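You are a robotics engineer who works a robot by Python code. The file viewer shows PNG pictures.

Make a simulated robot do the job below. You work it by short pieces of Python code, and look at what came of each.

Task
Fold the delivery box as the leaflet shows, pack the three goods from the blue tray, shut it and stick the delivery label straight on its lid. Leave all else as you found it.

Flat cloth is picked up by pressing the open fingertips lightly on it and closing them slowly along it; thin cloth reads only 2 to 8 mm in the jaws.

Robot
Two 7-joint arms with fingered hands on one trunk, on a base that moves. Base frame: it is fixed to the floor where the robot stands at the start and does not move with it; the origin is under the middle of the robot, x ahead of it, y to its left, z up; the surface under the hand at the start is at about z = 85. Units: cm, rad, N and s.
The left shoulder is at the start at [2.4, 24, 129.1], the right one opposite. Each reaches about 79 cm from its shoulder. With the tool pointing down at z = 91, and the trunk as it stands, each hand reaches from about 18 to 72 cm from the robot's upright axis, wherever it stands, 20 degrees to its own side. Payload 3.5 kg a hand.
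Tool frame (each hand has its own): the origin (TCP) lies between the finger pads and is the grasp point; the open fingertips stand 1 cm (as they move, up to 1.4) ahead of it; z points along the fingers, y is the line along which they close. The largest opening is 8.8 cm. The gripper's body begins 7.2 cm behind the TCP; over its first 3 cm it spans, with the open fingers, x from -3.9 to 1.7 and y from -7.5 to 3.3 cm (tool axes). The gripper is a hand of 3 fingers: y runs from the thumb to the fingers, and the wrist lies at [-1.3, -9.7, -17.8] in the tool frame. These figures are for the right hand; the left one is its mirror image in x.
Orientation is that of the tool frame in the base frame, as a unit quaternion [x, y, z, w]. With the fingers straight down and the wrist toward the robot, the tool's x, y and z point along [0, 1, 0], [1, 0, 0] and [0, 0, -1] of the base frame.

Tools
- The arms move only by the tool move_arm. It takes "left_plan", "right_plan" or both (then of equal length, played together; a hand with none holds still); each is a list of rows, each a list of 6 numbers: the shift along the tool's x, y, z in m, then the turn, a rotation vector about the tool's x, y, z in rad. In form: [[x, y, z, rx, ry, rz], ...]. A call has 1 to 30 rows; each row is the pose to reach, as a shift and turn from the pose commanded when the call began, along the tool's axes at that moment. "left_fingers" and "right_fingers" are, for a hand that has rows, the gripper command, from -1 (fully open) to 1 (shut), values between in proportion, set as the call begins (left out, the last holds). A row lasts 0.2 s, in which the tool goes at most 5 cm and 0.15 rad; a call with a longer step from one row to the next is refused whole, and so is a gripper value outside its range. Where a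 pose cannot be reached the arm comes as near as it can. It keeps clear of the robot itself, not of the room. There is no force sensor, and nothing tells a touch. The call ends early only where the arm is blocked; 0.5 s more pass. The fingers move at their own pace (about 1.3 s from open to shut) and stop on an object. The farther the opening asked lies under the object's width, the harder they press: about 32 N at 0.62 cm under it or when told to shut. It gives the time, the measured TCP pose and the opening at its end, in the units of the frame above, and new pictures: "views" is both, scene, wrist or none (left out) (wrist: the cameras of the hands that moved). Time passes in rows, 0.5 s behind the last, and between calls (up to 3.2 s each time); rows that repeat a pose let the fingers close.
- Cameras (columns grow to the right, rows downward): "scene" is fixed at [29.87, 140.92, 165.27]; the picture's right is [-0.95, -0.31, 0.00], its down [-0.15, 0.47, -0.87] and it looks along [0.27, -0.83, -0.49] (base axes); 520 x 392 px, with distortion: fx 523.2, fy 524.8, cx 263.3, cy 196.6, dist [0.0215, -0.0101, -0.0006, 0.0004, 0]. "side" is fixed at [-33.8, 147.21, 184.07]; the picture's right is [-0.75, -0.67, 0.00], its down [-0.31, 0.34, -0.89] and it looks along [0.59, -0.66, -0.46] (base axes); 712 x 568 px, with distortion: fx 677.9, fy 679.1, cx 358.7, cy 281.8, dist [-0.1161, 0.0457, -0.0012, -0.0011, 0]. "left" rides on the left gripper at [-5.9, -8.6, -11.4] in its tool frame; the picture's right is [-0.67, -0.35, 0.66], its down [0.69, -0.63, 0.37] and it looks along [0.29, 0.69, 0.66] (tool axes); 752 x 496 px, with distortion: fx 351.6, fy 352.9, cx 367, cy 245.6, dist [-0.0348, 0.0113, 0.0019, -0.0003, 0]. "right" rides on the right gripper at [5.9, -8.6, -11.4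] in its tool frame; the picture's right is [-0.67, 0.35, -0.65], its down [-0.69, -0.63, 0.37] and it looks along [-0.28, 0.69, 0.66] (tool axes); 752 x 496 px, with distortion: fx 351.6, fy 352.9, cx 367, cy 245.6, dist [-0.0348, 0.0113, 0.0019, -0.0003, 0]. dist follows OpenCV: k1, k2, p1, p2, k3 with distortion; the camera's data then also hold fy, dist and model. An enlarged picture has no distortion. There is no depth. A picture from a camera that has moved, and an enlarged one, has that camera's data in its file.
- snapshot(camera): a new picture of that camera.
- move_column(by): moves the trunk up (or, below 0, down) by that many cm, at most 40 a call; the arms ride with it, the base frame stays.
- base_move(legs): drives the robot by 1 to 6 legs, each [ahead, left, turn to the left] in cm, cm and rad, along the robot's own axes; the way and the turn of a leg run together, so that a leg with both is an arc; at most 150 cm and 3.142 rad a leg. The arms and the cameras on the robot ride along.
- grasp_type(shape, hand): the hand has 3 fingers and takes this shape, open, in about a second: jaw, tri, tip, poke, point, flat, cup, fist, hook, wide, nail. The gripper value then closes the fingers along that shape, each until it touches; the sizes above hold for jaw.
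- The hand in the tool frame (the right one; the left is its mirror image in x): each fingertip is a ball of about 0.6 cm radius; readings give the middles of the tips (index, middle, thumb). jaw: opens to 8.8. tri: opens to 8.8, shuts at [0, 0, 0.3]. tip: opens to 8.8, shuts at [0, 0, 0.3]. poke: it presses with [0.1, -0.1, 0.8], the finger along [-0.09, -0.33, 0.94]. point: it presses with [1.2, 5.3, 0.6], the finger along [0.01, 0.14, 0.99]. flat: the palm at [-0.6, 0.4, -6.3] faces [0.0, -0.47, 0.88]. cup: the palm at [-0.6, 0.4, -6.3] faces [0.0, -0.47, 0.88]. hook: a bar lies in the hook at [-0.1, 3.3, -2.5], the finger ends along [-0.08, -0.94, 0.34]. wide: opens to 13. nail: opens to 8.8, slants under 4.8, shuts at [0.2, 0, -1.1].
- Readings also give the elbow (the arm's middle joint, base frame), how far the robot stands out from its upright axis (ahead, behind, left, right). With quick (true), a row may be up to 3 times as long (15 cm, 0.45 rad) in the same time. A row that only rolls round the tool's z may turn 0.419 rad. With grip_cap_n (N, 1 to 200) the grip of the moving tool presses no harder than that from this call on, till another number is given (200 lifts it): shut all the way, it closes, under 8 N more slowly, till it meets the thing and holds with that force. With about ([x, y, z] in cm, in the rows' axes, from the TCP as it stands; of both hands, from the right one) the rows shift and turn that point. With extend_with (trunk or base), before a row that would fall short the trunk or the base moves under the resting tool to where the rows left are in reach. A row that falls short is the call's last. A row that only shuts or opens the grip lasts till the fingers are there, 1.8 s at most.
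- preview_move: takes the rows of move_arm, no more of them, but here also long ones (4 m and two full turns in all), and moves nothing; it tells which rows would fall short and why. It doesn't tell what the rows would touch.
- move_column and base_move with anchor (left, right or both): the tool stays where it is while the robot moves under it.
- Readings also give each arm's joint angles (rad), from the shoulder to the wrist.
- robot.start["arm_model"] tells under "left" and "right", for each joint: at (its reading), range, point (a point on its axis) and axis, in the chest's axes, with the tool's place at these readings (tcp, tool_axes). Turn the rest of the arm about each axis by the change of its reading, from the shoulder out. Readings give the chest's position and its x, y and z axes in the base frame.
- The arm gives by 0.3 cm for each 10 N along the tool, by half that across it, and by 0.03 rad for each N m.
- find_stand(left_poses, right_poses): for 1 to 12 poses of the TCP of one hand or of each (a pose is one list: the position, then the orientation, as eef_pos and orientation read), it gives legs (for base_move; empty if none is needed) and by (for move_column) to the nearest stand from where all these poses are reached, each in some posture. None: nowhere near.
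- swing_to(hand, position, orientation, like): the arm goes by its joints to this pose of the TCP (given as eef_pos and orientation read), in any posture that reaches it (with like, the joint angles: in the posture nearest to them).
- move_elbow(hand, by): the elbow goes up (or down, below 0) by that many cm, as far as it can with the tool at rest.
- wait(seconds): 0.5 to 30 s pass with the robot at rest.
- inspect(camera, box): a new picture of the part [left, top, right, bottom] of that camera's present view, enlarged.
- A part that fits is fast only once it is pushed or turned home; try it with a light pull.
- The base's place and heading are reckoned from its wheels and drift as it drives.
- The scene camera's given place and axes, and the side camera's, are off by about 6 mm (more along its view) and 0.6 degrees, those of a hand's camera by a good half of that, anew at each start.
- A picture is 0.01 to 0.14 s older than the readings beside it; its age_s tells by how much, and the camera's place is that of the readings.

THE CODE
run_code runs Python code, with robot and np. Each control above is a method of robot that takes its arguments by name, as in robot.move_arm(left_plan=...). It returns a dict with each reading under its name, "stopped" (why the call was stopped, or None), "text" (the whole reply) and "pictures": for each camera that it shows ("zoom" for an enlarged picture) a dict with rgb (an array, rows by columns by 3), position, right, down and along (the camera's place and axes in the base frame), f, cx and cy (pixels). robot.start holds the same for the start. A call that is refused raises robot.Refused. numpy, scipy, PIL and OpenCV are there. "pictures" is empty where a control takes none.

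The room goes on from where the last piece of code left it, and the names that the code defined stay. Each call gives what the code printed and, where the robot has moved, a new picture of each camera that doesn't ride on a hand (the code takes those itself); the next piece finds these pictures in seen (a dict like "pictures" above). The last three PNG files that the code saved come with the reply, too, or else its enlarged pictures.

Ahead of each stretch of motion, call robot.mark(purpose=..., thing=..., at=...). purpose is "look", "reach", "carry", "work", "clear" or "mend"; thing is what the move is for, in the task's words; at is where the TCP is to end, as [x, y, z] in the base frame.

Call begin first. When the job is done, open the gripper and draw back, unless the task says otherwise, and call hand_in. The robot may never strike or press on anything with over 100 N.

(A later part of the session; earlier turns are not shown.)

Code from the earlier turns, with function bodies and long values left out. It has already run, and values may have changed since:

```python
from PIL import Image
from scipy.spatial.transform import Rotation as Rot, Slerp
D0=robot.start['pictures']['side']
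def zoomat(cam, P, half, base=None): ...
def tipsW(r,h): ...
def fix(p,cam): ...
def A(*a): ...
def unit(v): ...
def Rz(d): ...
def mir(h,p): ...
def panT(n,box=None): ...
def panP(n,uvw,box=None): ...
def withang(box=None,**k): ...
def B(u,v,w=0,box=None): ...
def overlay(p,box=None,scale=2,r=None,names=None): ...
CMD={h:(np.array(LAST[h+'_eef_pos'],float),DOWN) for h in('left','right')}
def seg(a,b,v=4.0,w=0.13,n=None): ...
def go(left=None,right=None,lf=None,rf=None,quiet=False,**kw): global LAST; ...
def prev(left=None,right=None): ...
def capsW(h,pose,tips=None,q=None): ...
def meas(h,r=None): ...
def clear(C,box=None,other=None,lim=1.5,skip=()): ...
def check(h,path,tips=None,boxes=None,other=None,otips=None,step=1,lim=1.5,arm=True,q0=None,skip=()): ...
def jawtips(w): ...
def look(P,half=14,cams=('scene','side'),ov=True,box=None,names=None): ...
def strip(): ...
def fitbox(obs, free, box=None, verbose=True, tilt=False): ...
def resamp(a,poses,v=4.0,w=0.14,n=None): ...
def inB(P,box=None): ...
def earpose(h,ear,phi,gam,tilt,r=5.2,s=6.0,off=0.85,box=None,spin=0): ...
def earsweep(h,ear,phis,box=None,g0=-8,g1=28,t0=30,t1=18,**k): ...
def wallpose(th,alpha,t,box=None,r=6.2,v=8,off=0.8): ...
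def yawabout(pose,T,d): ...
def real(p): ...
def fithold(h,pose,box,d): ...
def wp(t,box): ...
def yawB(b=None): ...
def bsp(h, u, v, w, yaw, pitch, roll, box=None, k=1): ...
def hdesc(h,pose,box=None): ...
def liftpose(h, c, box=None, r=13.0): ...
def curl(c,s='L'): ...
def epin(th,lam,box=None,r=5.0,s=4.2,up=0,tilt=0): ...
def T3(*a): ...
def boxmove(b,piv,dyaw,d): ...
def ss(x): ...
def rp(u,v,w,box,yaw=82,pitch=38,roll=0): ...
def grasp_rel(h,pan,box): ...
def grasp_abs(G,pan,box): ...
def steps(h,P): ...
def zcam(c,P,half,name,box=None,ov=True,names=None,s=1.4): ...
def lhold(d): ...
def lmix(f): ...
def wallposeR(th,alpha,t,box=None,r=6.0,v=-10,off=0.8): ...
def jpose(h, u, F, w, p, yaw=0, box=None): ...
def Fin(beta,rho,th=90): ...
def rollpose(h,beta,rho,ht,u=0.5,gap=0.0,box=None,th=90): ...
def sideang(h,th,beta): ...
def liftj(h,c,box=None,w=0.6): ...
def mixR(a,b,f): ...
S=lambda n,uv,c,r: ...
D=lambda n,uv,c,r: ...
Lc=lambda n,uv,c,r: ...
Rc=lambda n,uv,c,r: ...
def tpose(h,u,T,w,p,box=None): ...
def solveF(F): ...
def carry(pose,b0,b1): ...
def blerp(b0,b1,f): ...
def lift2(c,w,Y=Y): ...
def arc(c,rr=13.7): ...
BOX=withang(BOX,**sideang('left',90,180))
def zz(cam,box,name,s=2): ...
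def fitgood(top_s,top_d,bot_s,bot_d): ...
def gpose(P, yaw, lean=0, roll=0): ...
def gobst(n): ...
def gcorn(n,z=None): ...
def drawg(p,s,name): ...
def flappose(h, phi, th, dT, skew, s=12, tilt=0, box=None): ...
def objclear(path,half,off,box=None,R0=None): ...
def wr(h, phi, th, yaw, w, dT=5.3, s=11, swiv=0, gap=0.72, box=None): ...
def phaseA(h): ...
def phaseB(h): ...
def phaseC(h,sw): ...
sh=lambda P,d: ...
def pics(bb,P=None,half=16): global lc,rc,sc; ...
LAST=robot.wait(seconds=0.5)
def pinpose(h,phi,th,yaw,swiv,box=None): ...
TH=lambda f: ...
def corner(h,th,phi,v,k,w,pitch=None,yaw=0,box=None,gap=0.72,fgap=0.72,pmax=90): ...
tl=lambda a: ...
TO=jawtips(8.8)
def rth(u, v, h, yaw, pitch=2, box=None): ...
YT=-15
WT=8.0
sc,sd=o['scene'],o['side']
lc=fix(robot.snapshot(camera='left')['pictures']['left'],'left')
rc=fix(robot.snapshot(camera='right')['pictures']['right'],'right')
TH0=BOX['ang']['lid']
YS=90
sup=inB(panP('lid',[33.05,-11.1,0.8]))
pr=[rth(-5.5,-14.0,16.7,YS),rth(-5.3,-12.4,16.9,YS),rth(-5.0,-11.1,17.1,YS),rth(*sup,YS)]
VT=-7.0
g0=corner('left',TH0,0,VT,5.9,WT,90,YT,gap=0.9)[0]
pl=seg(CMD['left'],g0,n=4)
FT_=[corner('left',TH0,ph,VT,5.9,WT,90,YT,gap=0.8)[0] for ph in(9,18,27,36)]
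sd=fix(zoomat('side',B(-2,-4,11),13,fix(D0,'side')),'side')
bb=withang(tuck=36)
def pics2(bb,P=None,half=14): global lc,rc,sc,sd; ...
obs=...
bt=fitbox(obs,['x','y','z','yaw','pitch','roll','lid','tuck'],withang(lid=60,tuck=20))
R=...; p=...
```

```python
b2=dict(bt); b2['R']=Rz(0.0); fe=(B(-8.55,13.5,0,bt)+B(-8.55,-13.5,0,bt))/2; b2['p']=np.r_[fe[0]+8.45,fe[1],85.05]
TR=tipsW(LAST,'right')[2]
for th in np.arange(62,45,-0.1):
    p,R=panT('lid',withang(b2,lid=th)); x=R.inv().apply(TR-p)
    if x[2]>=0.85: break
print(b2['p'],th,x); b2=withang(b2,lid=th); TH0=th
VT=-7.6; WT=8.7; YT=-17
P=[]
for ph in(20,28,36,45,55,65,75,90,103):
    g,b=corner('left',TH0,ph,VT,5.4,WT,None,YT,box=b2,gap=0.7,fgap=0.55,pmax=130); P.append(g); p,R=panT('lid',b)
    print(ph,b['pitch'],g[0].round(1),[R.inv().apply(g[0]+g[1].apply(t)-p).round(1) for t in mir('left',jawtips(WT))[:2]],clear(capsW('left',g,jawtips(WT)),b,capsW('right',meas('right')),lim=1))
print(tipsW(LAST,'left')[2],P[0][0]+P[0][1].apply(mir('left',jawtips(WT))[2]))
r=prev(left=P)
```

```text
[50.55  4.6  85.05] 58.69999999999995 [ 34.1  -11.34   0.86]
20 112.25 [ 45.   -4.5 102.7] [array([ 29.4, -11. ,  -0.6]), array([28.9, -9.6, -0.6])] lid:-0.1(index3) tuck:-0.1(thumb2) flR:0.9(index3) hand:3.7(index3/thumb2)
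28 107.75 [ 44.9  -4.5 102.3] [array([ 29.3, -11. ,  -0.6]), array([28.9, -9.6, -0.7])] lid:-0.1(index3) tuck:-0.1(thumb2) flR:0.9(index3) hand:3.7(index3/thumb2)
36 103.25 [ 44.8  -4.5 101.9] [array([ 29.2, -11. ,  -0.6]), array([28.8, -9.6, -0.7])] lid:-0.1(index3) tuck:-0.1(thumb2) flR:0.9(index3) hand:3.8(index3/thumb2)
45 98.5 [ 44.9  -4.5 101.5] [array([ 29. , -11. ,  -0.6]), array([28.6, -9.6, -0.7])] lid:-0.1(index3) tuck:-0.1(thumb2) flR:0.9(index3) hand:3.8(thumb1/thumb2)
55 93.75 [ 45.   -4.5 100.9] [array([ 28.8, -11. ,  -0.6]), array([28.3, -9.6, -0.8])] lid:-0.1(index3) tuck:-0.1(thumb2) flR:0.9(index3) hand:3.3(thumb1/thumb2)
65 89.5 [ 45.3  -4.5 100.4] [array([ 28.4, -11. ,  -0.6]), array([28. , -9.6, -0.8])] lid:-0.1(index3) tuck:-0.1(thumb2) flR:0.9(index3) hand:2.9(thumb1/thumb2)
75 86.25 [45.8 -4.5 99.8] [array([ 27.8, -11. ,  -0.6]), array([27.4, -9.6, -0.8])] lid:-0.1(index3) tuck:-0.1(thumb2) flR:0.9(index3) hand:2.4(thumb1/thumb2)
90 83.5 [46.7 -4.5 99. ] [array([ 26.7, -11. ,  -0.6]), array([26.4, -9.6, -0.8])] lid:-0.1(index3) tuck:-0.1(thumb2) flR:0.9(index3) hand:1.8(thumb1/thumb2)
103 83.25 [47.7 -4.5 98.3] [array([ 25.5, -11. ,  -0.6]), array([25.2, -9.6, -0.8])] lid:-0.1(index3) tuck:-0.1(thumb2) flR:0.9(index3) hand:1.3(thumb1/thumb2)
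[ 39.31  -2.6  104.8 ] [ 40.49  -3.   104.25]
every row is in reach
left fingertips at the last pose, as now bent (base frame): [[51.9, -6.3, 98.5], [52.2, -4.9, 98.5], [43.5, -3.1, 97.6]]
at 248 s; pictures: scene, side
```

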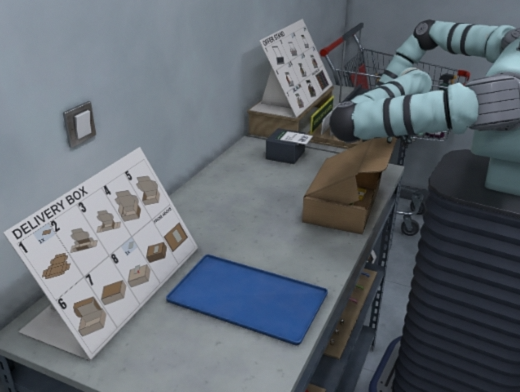

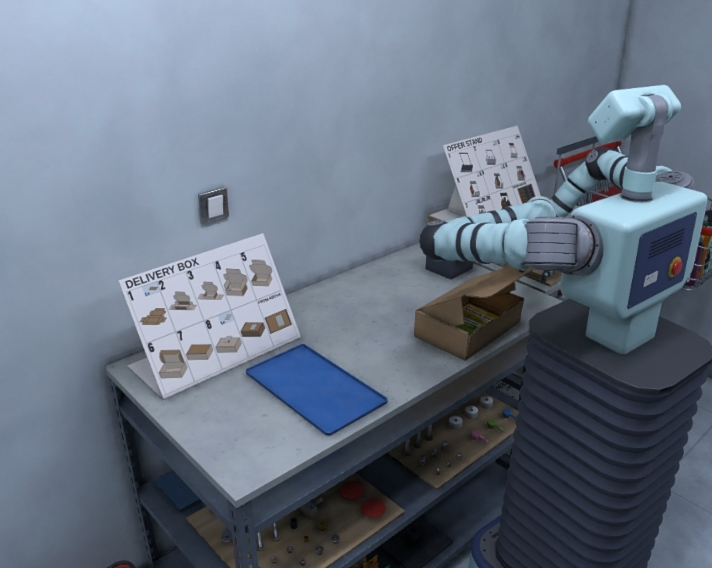

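```python
b2=withang(dict(bt,R=Rz(-2.0)),lid=55.0); b2['p']=A(0,0,85.05); dd=TR+A(0,0,0.1)-panP('lid',[32.85,-11.5,0.85],b2); print(dd); b2['p']=b2['p']+A(dd[0],dd[1],0); print(b2['p']); TH0=55.0
VT=-7.5; YT=-15
P=[]
for ph in(24,30,37,44,52):
    g,b=corner('left',TH0,ph,VT,5.5,WT,None,YT,box=b2,gap=0.7,fgap=0.55,pmax=130); P.append(g); print(ph,b['pitch'],g[0].round(1))
tt=mir('left',jawtips(WT))[2]; T0=CMD['left'][0]+CMD['left'][1].apply(A(-0.09,-4.65,0.3)); T1=P[0][0]+P[0][1].apply(tt); print(T0,T1)
pl=[]
for f in(0.25,0.5,0.75):
    R=mixR(CMD['left'][1],P[0][1],f); pl.append((T0+(T1-T0)*f-R.apply(A(0,-4.65-0.32*min(1,2*f),0.27)),R))
pl+=P; r0=CMD['right']; pr=[r0,r0,(r0[0]+A(0,0,0.15),r0[1]),(r0[0]+A(0,0,0.35),r0[1]),(r0[0]+A(0,0,0.45),r0[1])]
print(steps('left',pl)); r=prev(left=pl,right=pr)
if 'every row' in r['text']:
    robot.mark(purpose='work',thing="delivery box: hold the lid down and fold its tuck flap",at=list(pl[-1][0]))
    go(left=pl,right=pr,lf=1-2*WT/8.8)
    bb=withang(b2,tuck=50); pics2(bb)
```

```text
[49.34  4.59 -0.1 ]
[49.34  4.59 85.05]
24 113.5 [ 44.   -4.  103.4]
30 110.25 [ 43.9  -4.  103.1]
37 106.25 [ 43.9  -4.  102.8]
44 102.5 [ 43.9  -4.  102.4]
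52 98.5 [ 44.  -4. 102.]
[ 39.33  -2.47 104.67] [ 39.54  -2.58 105.12]
(np.float64(0.4547474488422441), np.float64(0.10293501111354275))
every row is in reach
left fingertips at the last pose, as now bent (base frame): [[48.1, -5.9, 101.0], [48.4, -4.5, 101.0], [39.7, -2.8, 102.4]]
right fingertips at the last pose, as now bent (base frame): [[34.8, -6.0, 102.7], [34.6, -6.0, 104.1], [44.1, -6.9, 102.7]]
left [ 43.88  -3.91 102.24] err [-0.08  0.11  0.24] rot [ 0.55  0.56 -0.17] w 7.76 elb [46.35, 27.29, 118.58] q [ 1.18  0.4  -1.23  2.02  1.47 -2.12  2.35] 
   tips [[-0.49, 4.93, 0.16], [0.87, 4.88, 0.27], [-0.24, -4.72, 0.05]]
right [ 39.69  -6.72 103.06] err [ 0.2  -0.13 -0.28] rot [-0.27  0.74 -0.28] w 7.94 elb [33.83, -33.75, 128.79] q [ 1.51  0.74 -2.27  1.51 -2.29 -1.75  2.72] 
   tips [[0.5, 4.82, 0.31], [-0.83, 4.98, 0.29], [0.76, -4.49, 0.14]]
t 252.7 stopped None chest [7.94, 7.19, 128.01] base [9.58, 7.03, -0.204]
at 256 s; pictures: scene, side, z1.png, z2.png, z3.png
```

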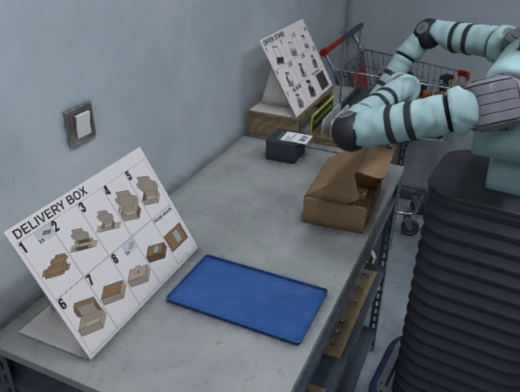

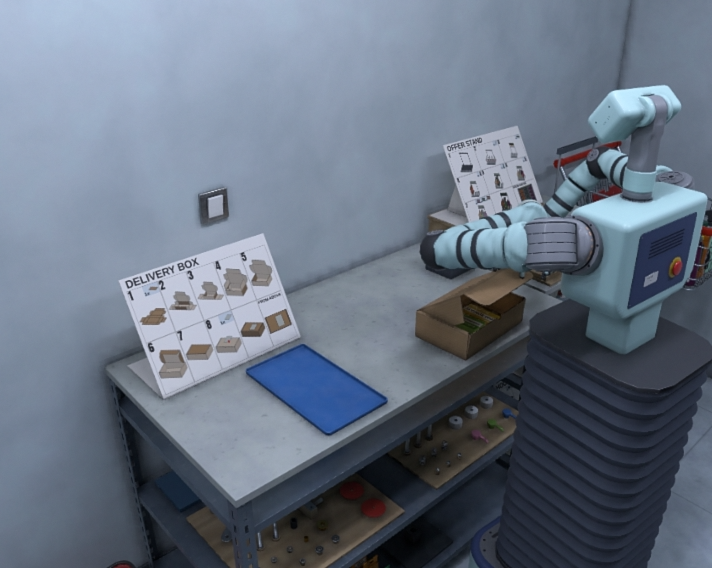

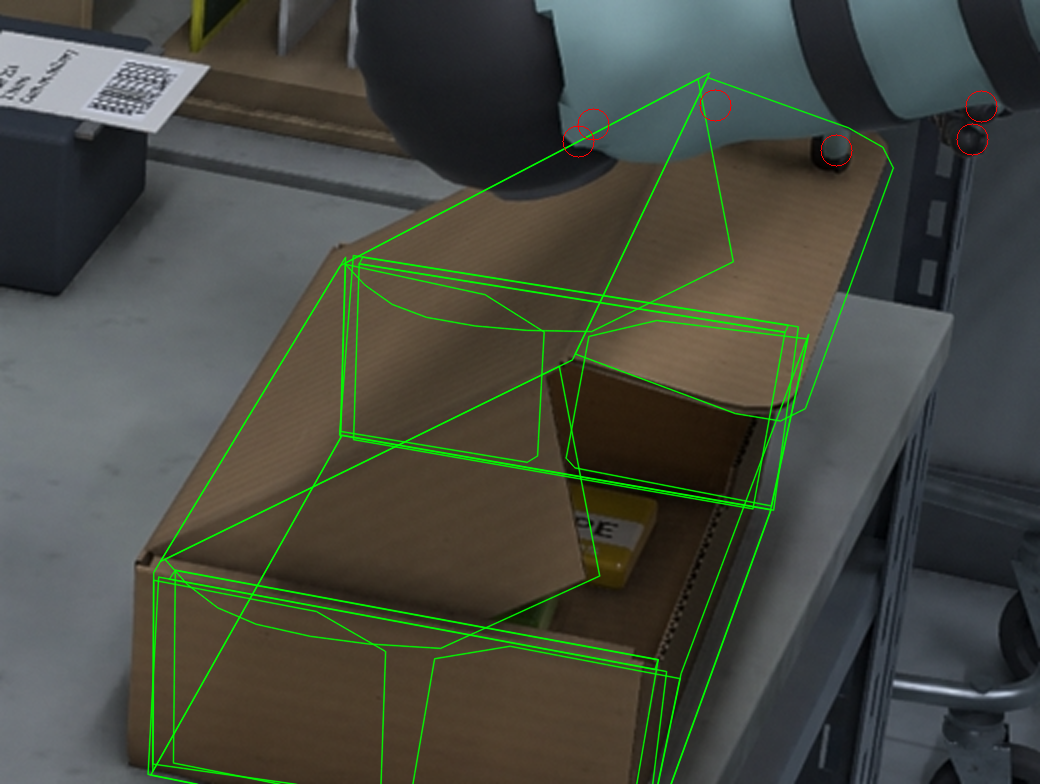

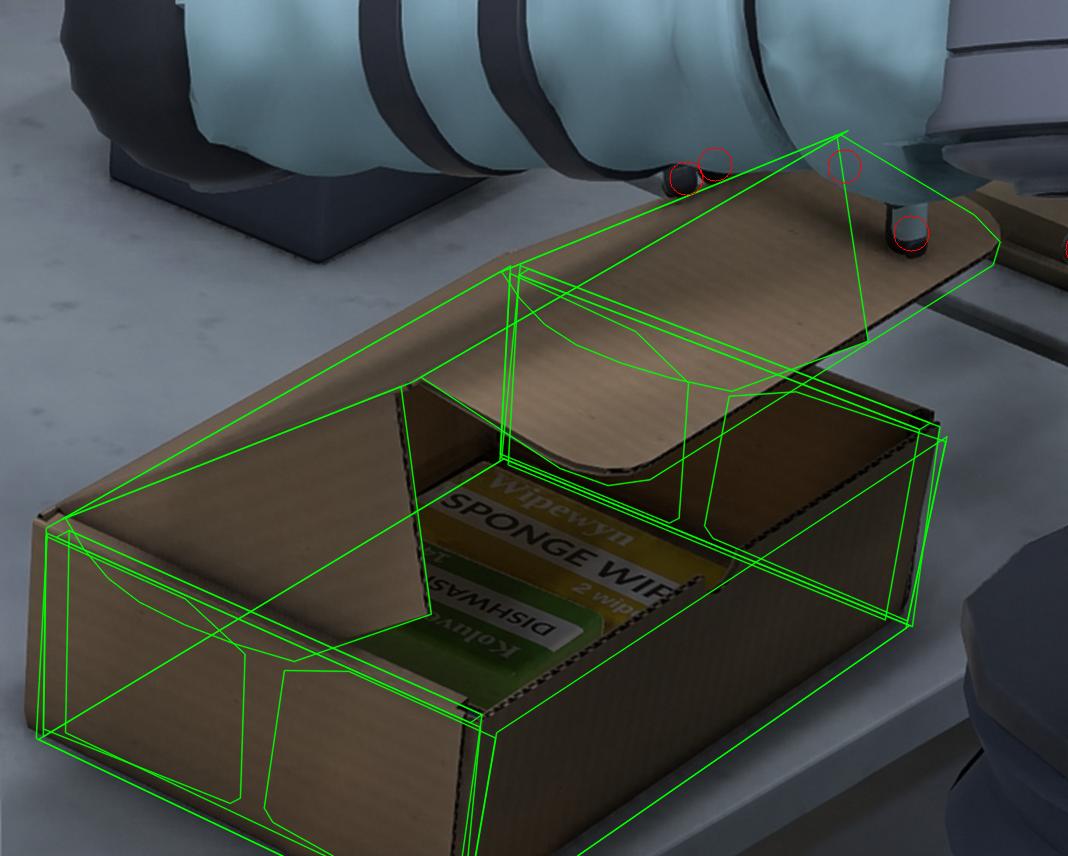

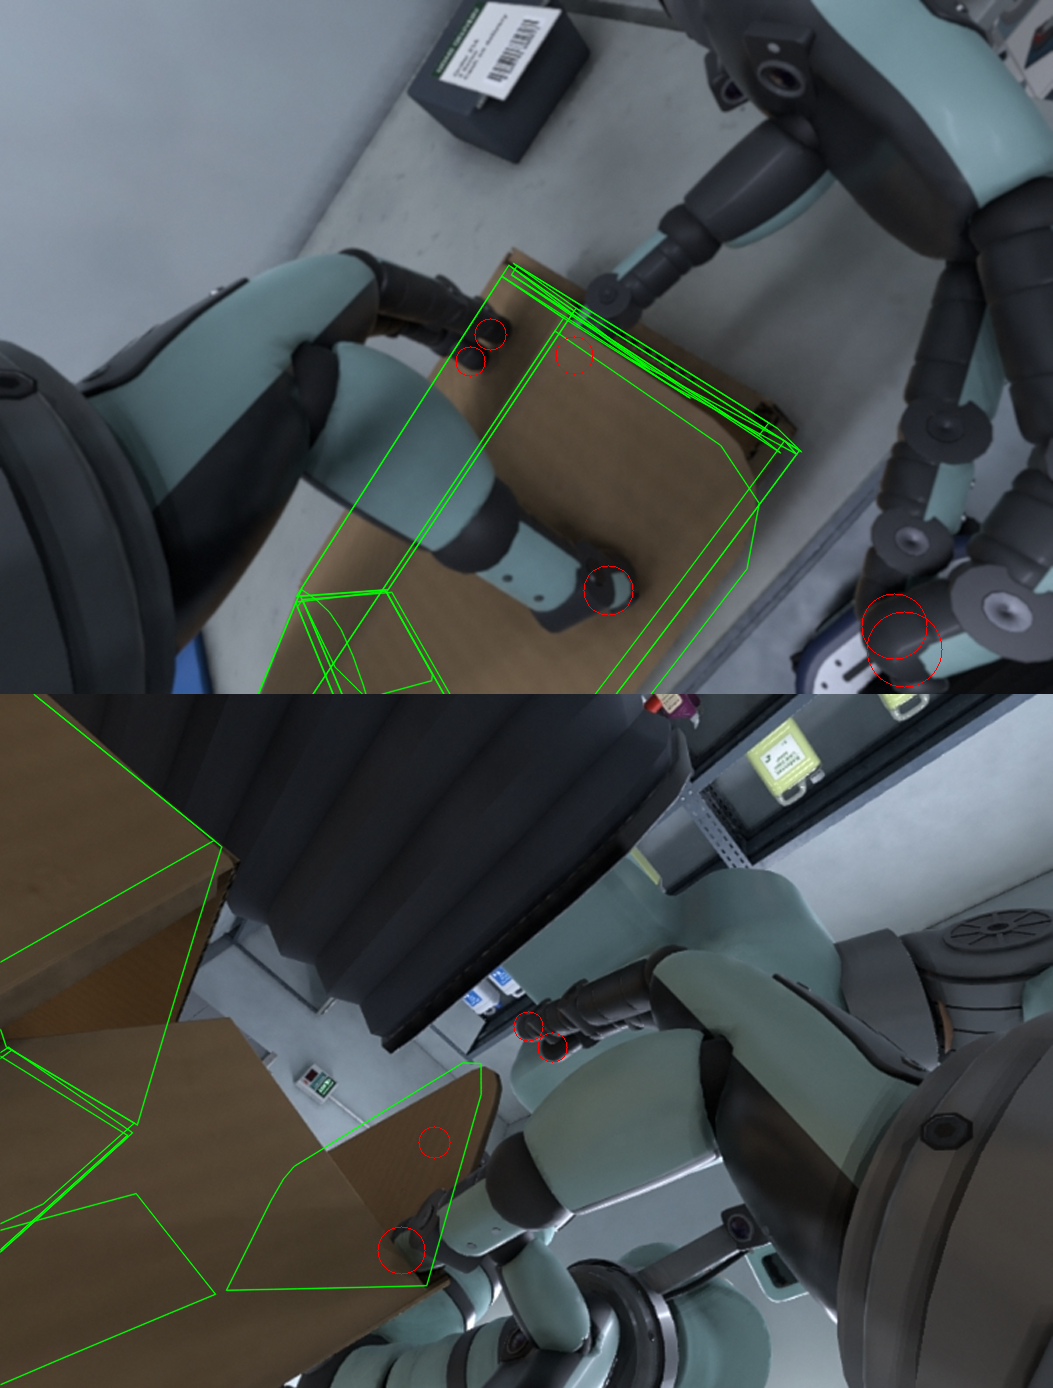

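```python
obs=[S('lid',(33.2,12.45),565,363),S('flL',(30,19.4),585,576),S('outL',(8.65,21.45),137,565),S('floor',(8.55,13.5),129,761),S('tuck',(40.6,10),795,397),S('lid',(16.5,-12.45),333,250),S('outL',(-8.65,21.45),643,664),
 D('outL',(8.65,21.45),34,518),D('floor',(8.55,13.5),27,724),D('lid',(33.2,12.45),414,383),D('flL',(30,19.4),427,615),D('front',(-16.4,-13.25),936,424),D('floor',(-8.55,-13.5),903,614),D('tuck',(40.6,10),678,453),D('front',(-16.4,13.25),480,720),D('outR',(-8.65,-21.45),932,409)]
bt=fitbox(obs,['x','y','z','yaw','pitch','roll','lid','tuck'],withang(b2,tuck=46))
def contacts(b):
    p,R=panT('lid',b); pt,Rt=panT('tuck',b); TL=tipsW(LAST,'left'); TR=tipsW(LAST,'right')
    print('Rthumb(lid)',R.inv().apply(TR[2]-p).round(2),'(tuck)',Rt.inv().apply(TR[2]-pt).round(2),'Lthumb',Rt.inv().apply(TL[2]-pt).round(2),'Lfing',R.inv().apply(TL[:2]-p).round(2))
    print([B(u,v,0,b).round(2) for u,v in((8.55,13.5),(-8.55,13.5),(-8.55,-13.5),(8.55,-13.5))])
contacts(bt)
Image.fromarray(overlay(sd,bt,1.5,LAST,None)).save('z1.png')
p=zcam('left',panP('lid',[33.2,-12,0],bt),5,'z2.png',box=bt,ov=False); p=zcam('right',panP('lid',[33.2,-12,0],bt),5,'z3.png',box=bt,ov=False)
```

```text
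p [50.14  3.86 85.04] ypr [-2.17 -0.68 -0.23] {'front': np.float64(86.0), 'back': 87.5, 'beL': 92, 'lid': np.float64(56.8), 'beR': np.float64(93.8), 'tuck': np.float64(40.4), 'feL': np.float64(90.6), 'feR': np.float64(94.8), 'outL': 90, 'topL': 90.0, 'inL': 90.0, 'outR': 90, 'topR': 90.0, 'inR': 90.0, 'flL': 87, 'flR': 89} 
res [-0.05  0.05 -0.13  0.09  0.17 -0.1   0.12 -0.09  0.26 -0.26 -0.23  0.07  0.09 -0.07  0.26 -0.06  0.16 -0.12 -0.03  0.11 -0.1   0.01  0.07  0.02 -0.12 -0.09
 -0.67  0.2   0.21 -0.   -0.03  0.19]
Rthumb(lid) [ 33.49 -11.1    0.79] (tuck) [ 33.93 -11.1    0.41] Lthumb [38.82 -7.09 -0.76] Lfing [[29.58 -9.81 -0.86]
 [29.27 -8.48 -0.91]]
[array([59.2 , 17.03, 85.08]), array([42.11, 17.67, 84.88]), array([41.09, -9.31, 84.99]), array([58.18, -9.95, 85.2 ])]
at 260 s; pictures: z1.png, z2.png, z3.png
```

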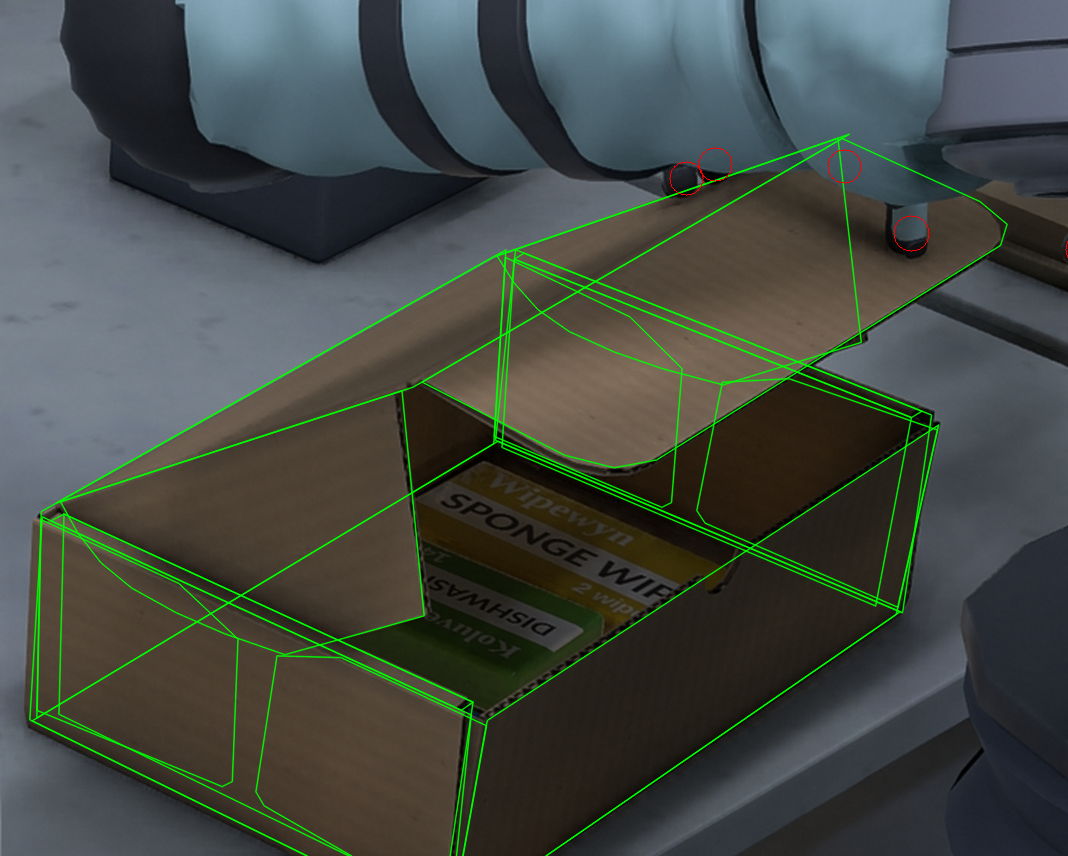

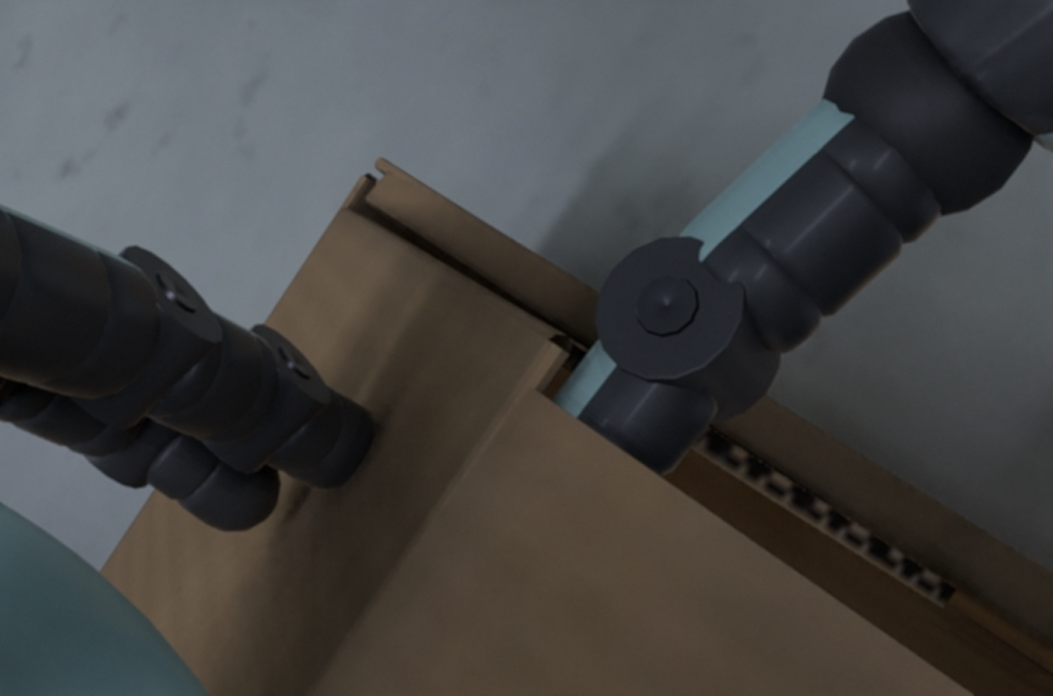

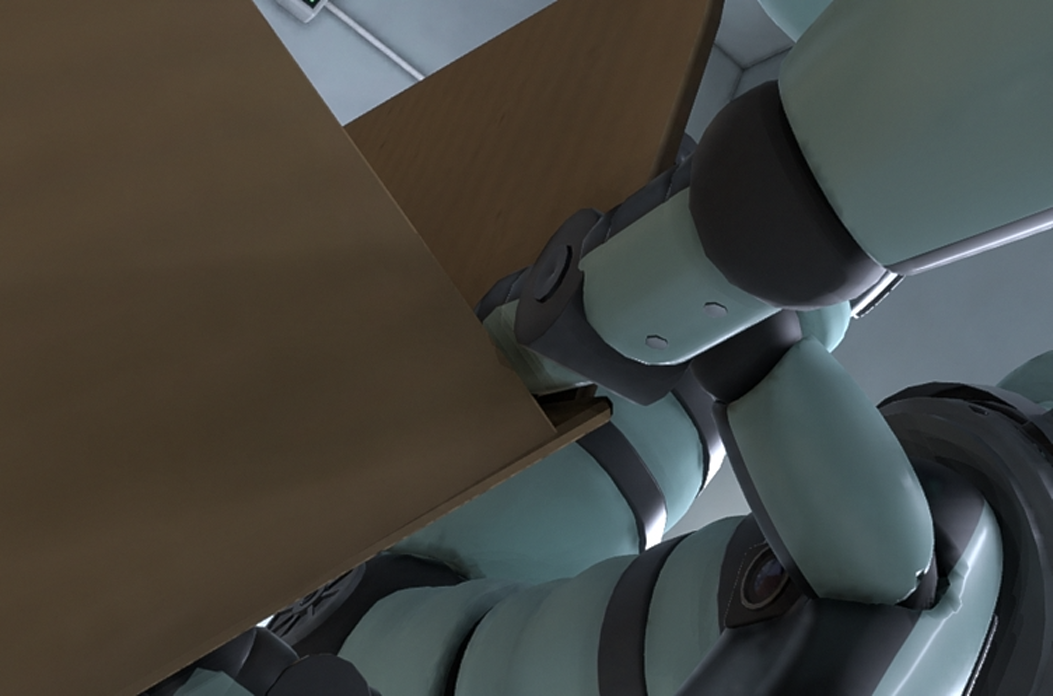

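```python
BOX.update(dict(p=np.r_[bt['p'][:2],85.05],R=Rz(-2.17),ang=dict(bt['ang'],lid=57.2)))
def cgrip(th,ph,k=5.6,sF=13.05,vT=-7.1,vF=-9.8,gT=0.62,gF=0.68,box=None):
    # left thumb on the tuck, left index on the lid; gives pose, opening
    b=withang(box,lid=th,tuck=ph); T=panP('tuck',[33.2+k,vT,-gT],b); F=panP('lid',[16.5+sF,vF,-gF],b); L=np.linalg.norm(F-T)
    w=np.sqrt(L*L-0.25)-1.2; tp=mir('left',jawtips(w)); a=unit(tp[0]-tp[2]); y=unit(F-T); ev=b['R'].apply([0,1,0])
    x=unit(ev-y*(ev@y)); Rw=np.c_[x,y,np.cross(x,y)]; xa=unit(A(1,0,0)-a*a[0]); Ra=np.c_[xa,a,np.cross(xa,a)]
    R=Rot.from_matrix(Rw@Ra.T); return (T-R.apply(tp[2]),R),w,b
for ph in(41,52,62,72,82,92,103):
    g,w,b=cgrip(57.2,ph); print(ph,'w%.1f'%w,g[0].round(2),'z',g[1].apply([0,0,1]),'y',g[1].apply([0,1,0]))
print(CMD['left'][0],CMD['left'][1].apply([0,0,1]),CMD['left'][1].apply([0,1,0]))
```

```text
41 w8.3 [ 44.1   -4.13 102.18] z [-0.17  0.   -0.99] y [ 0.95 -0.27 -0.16]
52 w8.1 [ 44.11  -4.13 101.65] z [-0.05 -0.   -1.  ] y [ 0.96 -0.27 -0.05]
62 w7.9 [ 44.21  -4.13 101.19] z [ 0.06 -0.   -1.  ] y [ 0.96 -0.28  0.06]
72 w7.5 [ 44.39  -4.14 100.75] z [ 0.17 -0.01 -0.99] y [ 0.94 -0.29  0.16]
82 w7.2 [ 44.64  -4.15 100.35] z [ 0.27 -0.01 -0.96] y [ 0.92 -0.3   0.27]
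92 w6.8 [ 44.96  -4.16 100.01] z [ 0.38 -0.02 -0.92] y [ 0.88 -0.31  0.37]
103 w6.2 [45.37 -4.18 99.7 ] z [ 0.5  -0.02 -0.87] y [ 0.81 -0.33  0.48]
[ 43.96  -4.02 102.  ] [-0.15  0.01 -0.99] [ 0.95 -0.29 -0.14]
at 260 s; pictures: none, as the robot has not moved
```

```python
WT=7.5; YT=-17; VT=-7.1; TH0=57.2
pl=[]
for ph in(50,58,66,74,82):
    g,b=corner('left',TH0,ph,VT,5.6,WT,None,YT,gap=0.62,fgap=0.66,pmax=130); pl.append(g); print(ph,b['pitch'],g[0].round(2))
pl=resamp(CMD['left'],pl,v=0.6,w=0.12); print(len(pl),steps('left',pl))
r0=CMD['right']; pr=seg(r0,(r0[0]+A(0.3,0,-0.45),r0[1]),n=len(pl))
print(clear(capsW('left',pl[-1],jawtips(WT)),withang(tuck=82),capsW('right',pr[-1])))
robot.mark(purpose='work',thing="delivery box: fold the lid's tuck flap",at=list(pl[-1][0]))
go(left=pl,right=pr,lf=1-2*WT/8.8)
bb=withang(tuck=80); pics2(bb)
```

```text
50 90.75 [ 43.71  -4.28 102.02]
58 86.0 [ 43.85  -4.28 101.59]
66 82.0 [ 44.07  -4.29 101.15]
74 78.5 [ 44.39  -4.3  100.7 ]
82 76.0 [ 44.8   -4.32 100.25]
5 (np.float64(0.5619937303588415), np.float64(0.11239874607176857))
lid:-0.0(index3) tuck:-0.1(thumb2) hand:2.8(index1/thumb2)
left [ 44.66  -4.36 100.58] err [-0.14 -0.04  0.33] rot [ 0.29  0.53 -0.47] w 7.21 elb [45.61, 25.61, 116.68] q [ 1.17  0.33 -1.45  2.08  1.1  -2.3   2.51] 
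   tips [[-0.5, 4.26, 0.41], [0.91, 4.22, 0.3], [0.0, -3.99, 0.29]]
right [ 39.87  -6.73 102.73] err [ 0.08 -0.14 -0.16] rot [-0.26  0.85 -0.4 ] w 8.01 elb [34.09, -33.77, 128.51] q [ 1.5   0.73 -2.26  1.48 -2.28 -1.77  2.73] 
   tips [[0.5, 4.82, 0.31], [-0.83, 4.98, 0.29], [0.72, -4.78, -0.02]]
t 262.2 stopped None chest [7.94, 7.32, 128.09] base [9.58, 7.03, -0.204]
at 266 s; pictures: scene, side, z1.png, z2.png, z3.png
```

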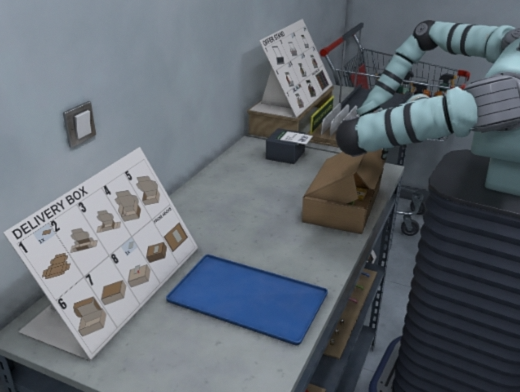

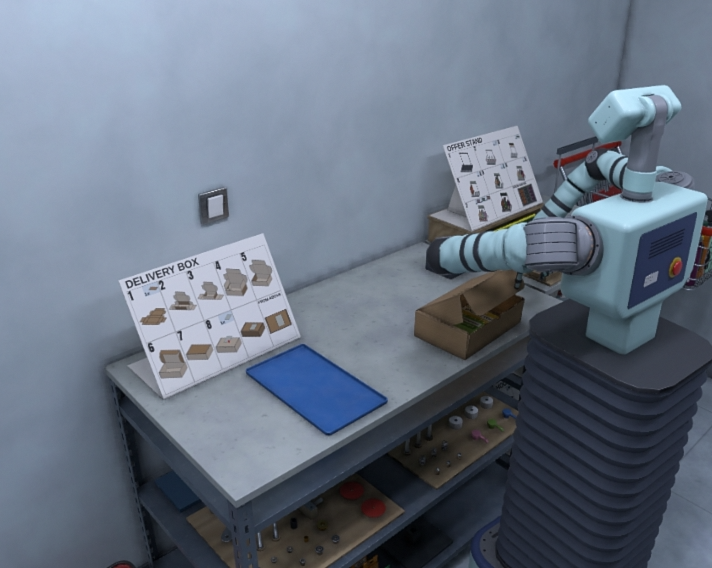

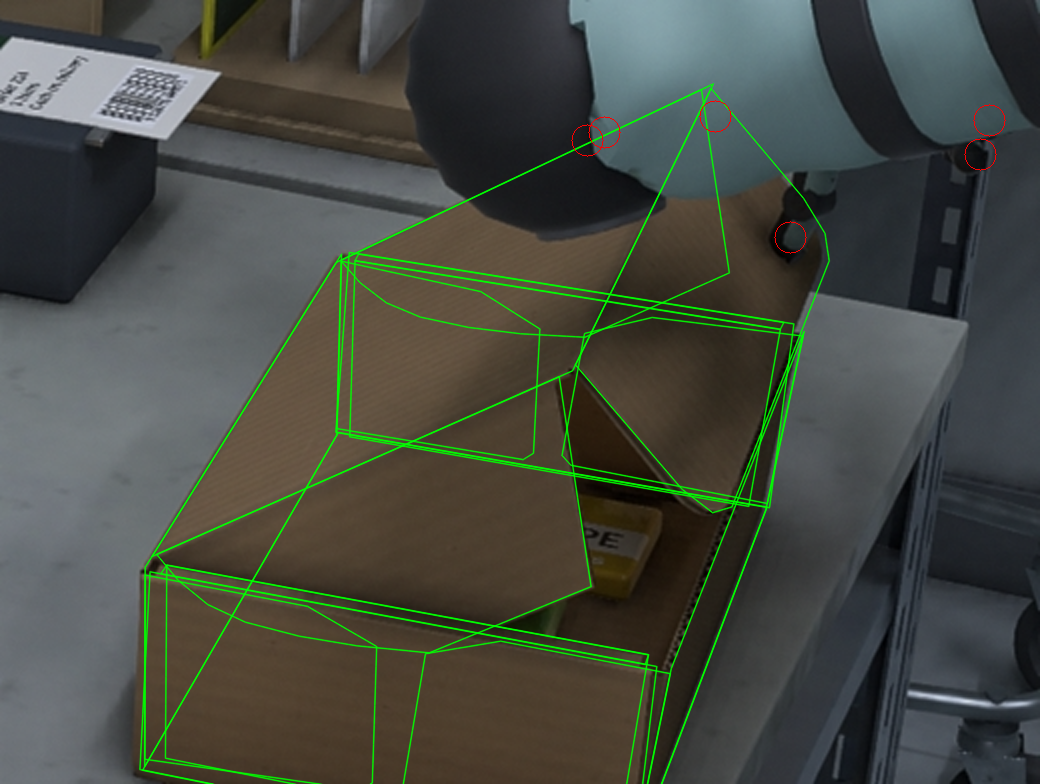

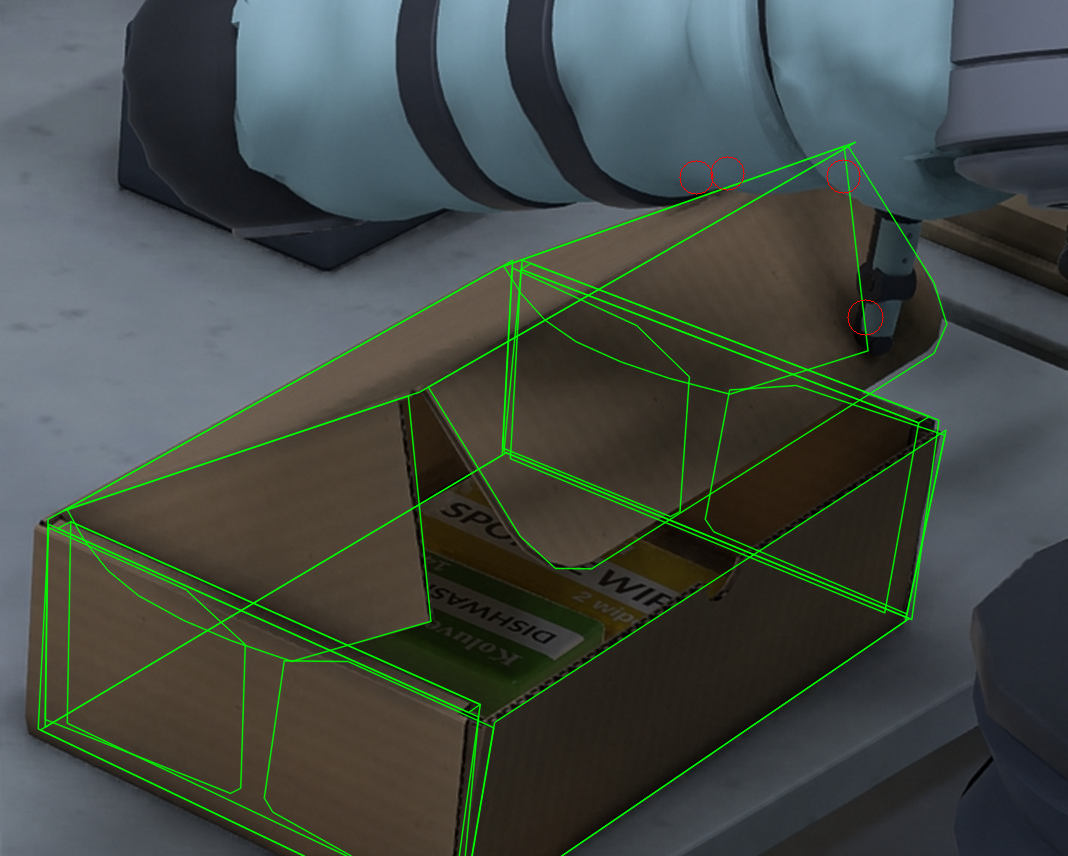

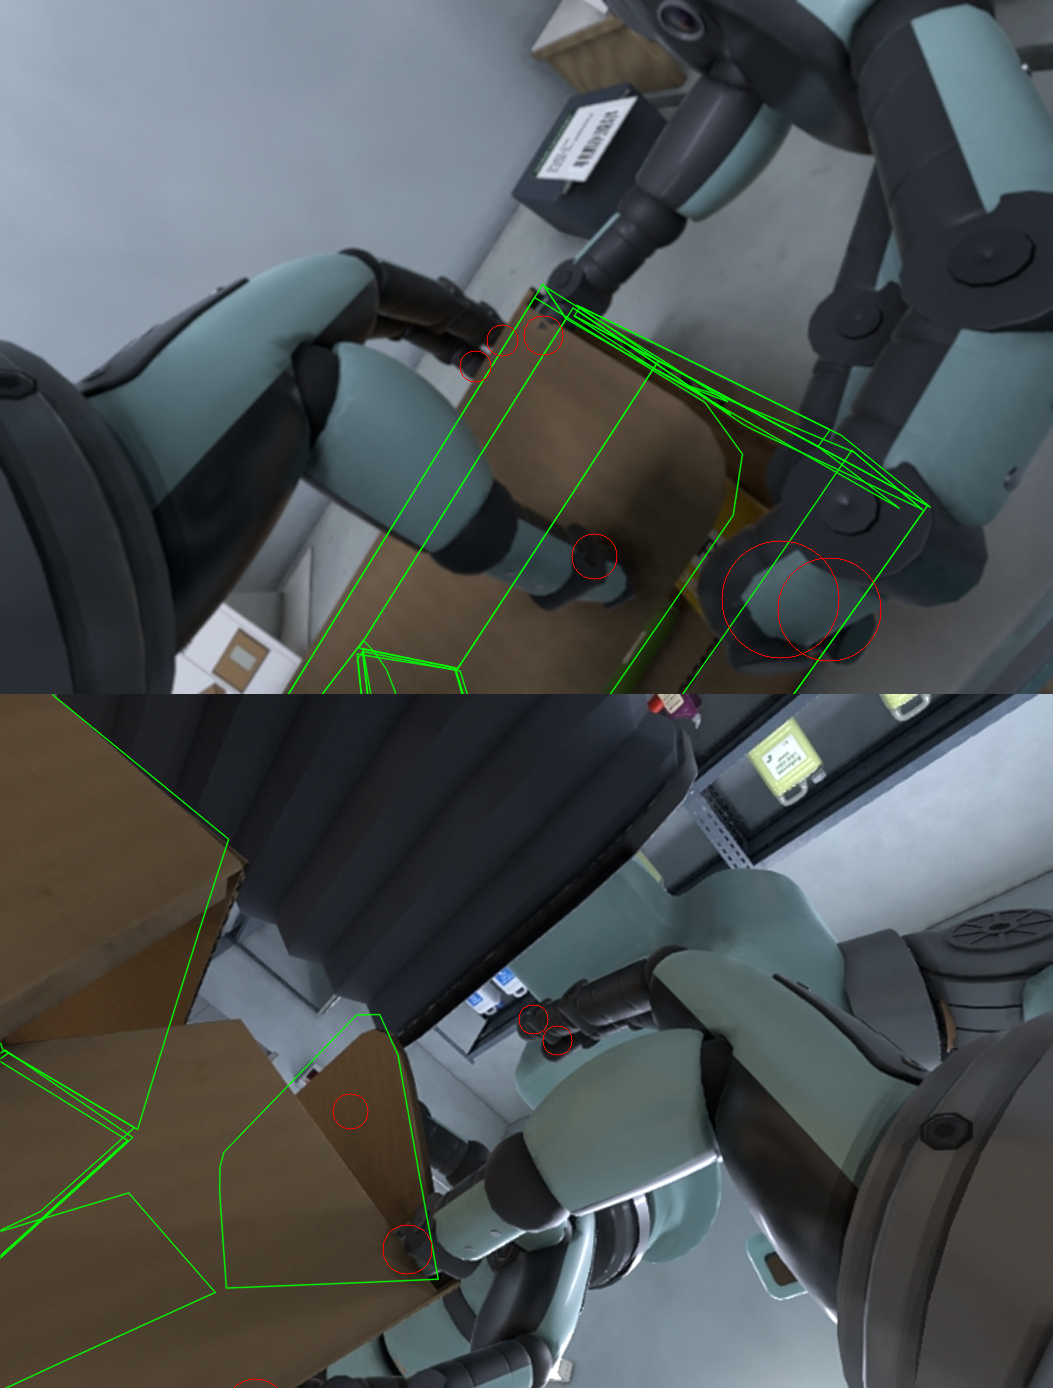

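```python
BOX['p']=BOX['p']+A(0.05,0.15,0); BOX['ang']['tuck']=80
r0=CMD['right']; ev=BOX['R'].apply([0,1,0]); eu=BOX['R'].apply([1,0,0])
pr=[(r0[0]+A(0,0,-0.6)-eu*0.15,r0[1]),(r0[0]+A(0,0,-1.2)-eu*0.35-ev*0.3,r0[1]),(r0[0]+A(0,0,-1.5)-eu*0.6-ev*1.6,r0[1]),(r0[0]+A(0,0,-1.5)-eu*0.8-ev*3.6,r0[1]),(r0[0]+A(0,0,-1.0)-ev*7.0,r0[1])]
r=prev(right=pr)
robot.mark(purpose='clear',thing="delivery box: lid",at=list(pr[-1][0]))
go(right=pr)
pics2(BOX); contacts(BOX)
```

```text
every row is in reach
right fingertips at the last pose, as now bent (base frame): [[34.8, -13.0, 101.3], [34.6, -13.0, 102.7], [44.4, -14.0, 101.1]]
left [ 44.8   -4.54 100.27] err [-0.   -0.22  0.02] rot [ 0.39  0.18 -0.39] w 7.4 elb [45.44, 25.31, 116.84] q [ 1.16  0.33 -1.45  2.07  1.09 -2.29  2.51] 
   tips [[-0.52, 4.55, 0.33], [0.93, 4.27, 0.3], [0.18, -4.05, 0.35]]
right [ 39.38 -13.47 101.8 ] err [-0.14  0.11 -0.09] rot [-0.16  0.62 -0.05] w 8.0 elb [32.25, -36.12, 127.96] q [ 1.45  0.82 -2.3   1.39 -2.27 -1.97  2.79] 
   tips [[0.5, 4.82, 0.31], [-0.83, 4.98, 0.29], [0.48, -4.68, 0.11]]
t 269.5 stopped None chest [7.99, 7.27, 128.09] base [9.58, 7.03, -0.204]
Rthumb(lid) [ 33.01 -17.95   1.55] (tuck) [ 34.69 -17.95   0.46] Lthumb [38.55 -7.36 -0.21] Lfing [[ 29.11 -10.61  -0.81]
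 [ 29.02  -9.14  -0.96]]
[array([59.25, 17.18, 85.05]), array([42.16, 17.83, 85.05]), array([41.14, -9.16, 85.05]), array([58.23, -9.8 , 85.05])]
at 273 s; pictures: scene, side, z1.png, z2.png, z3.png
```

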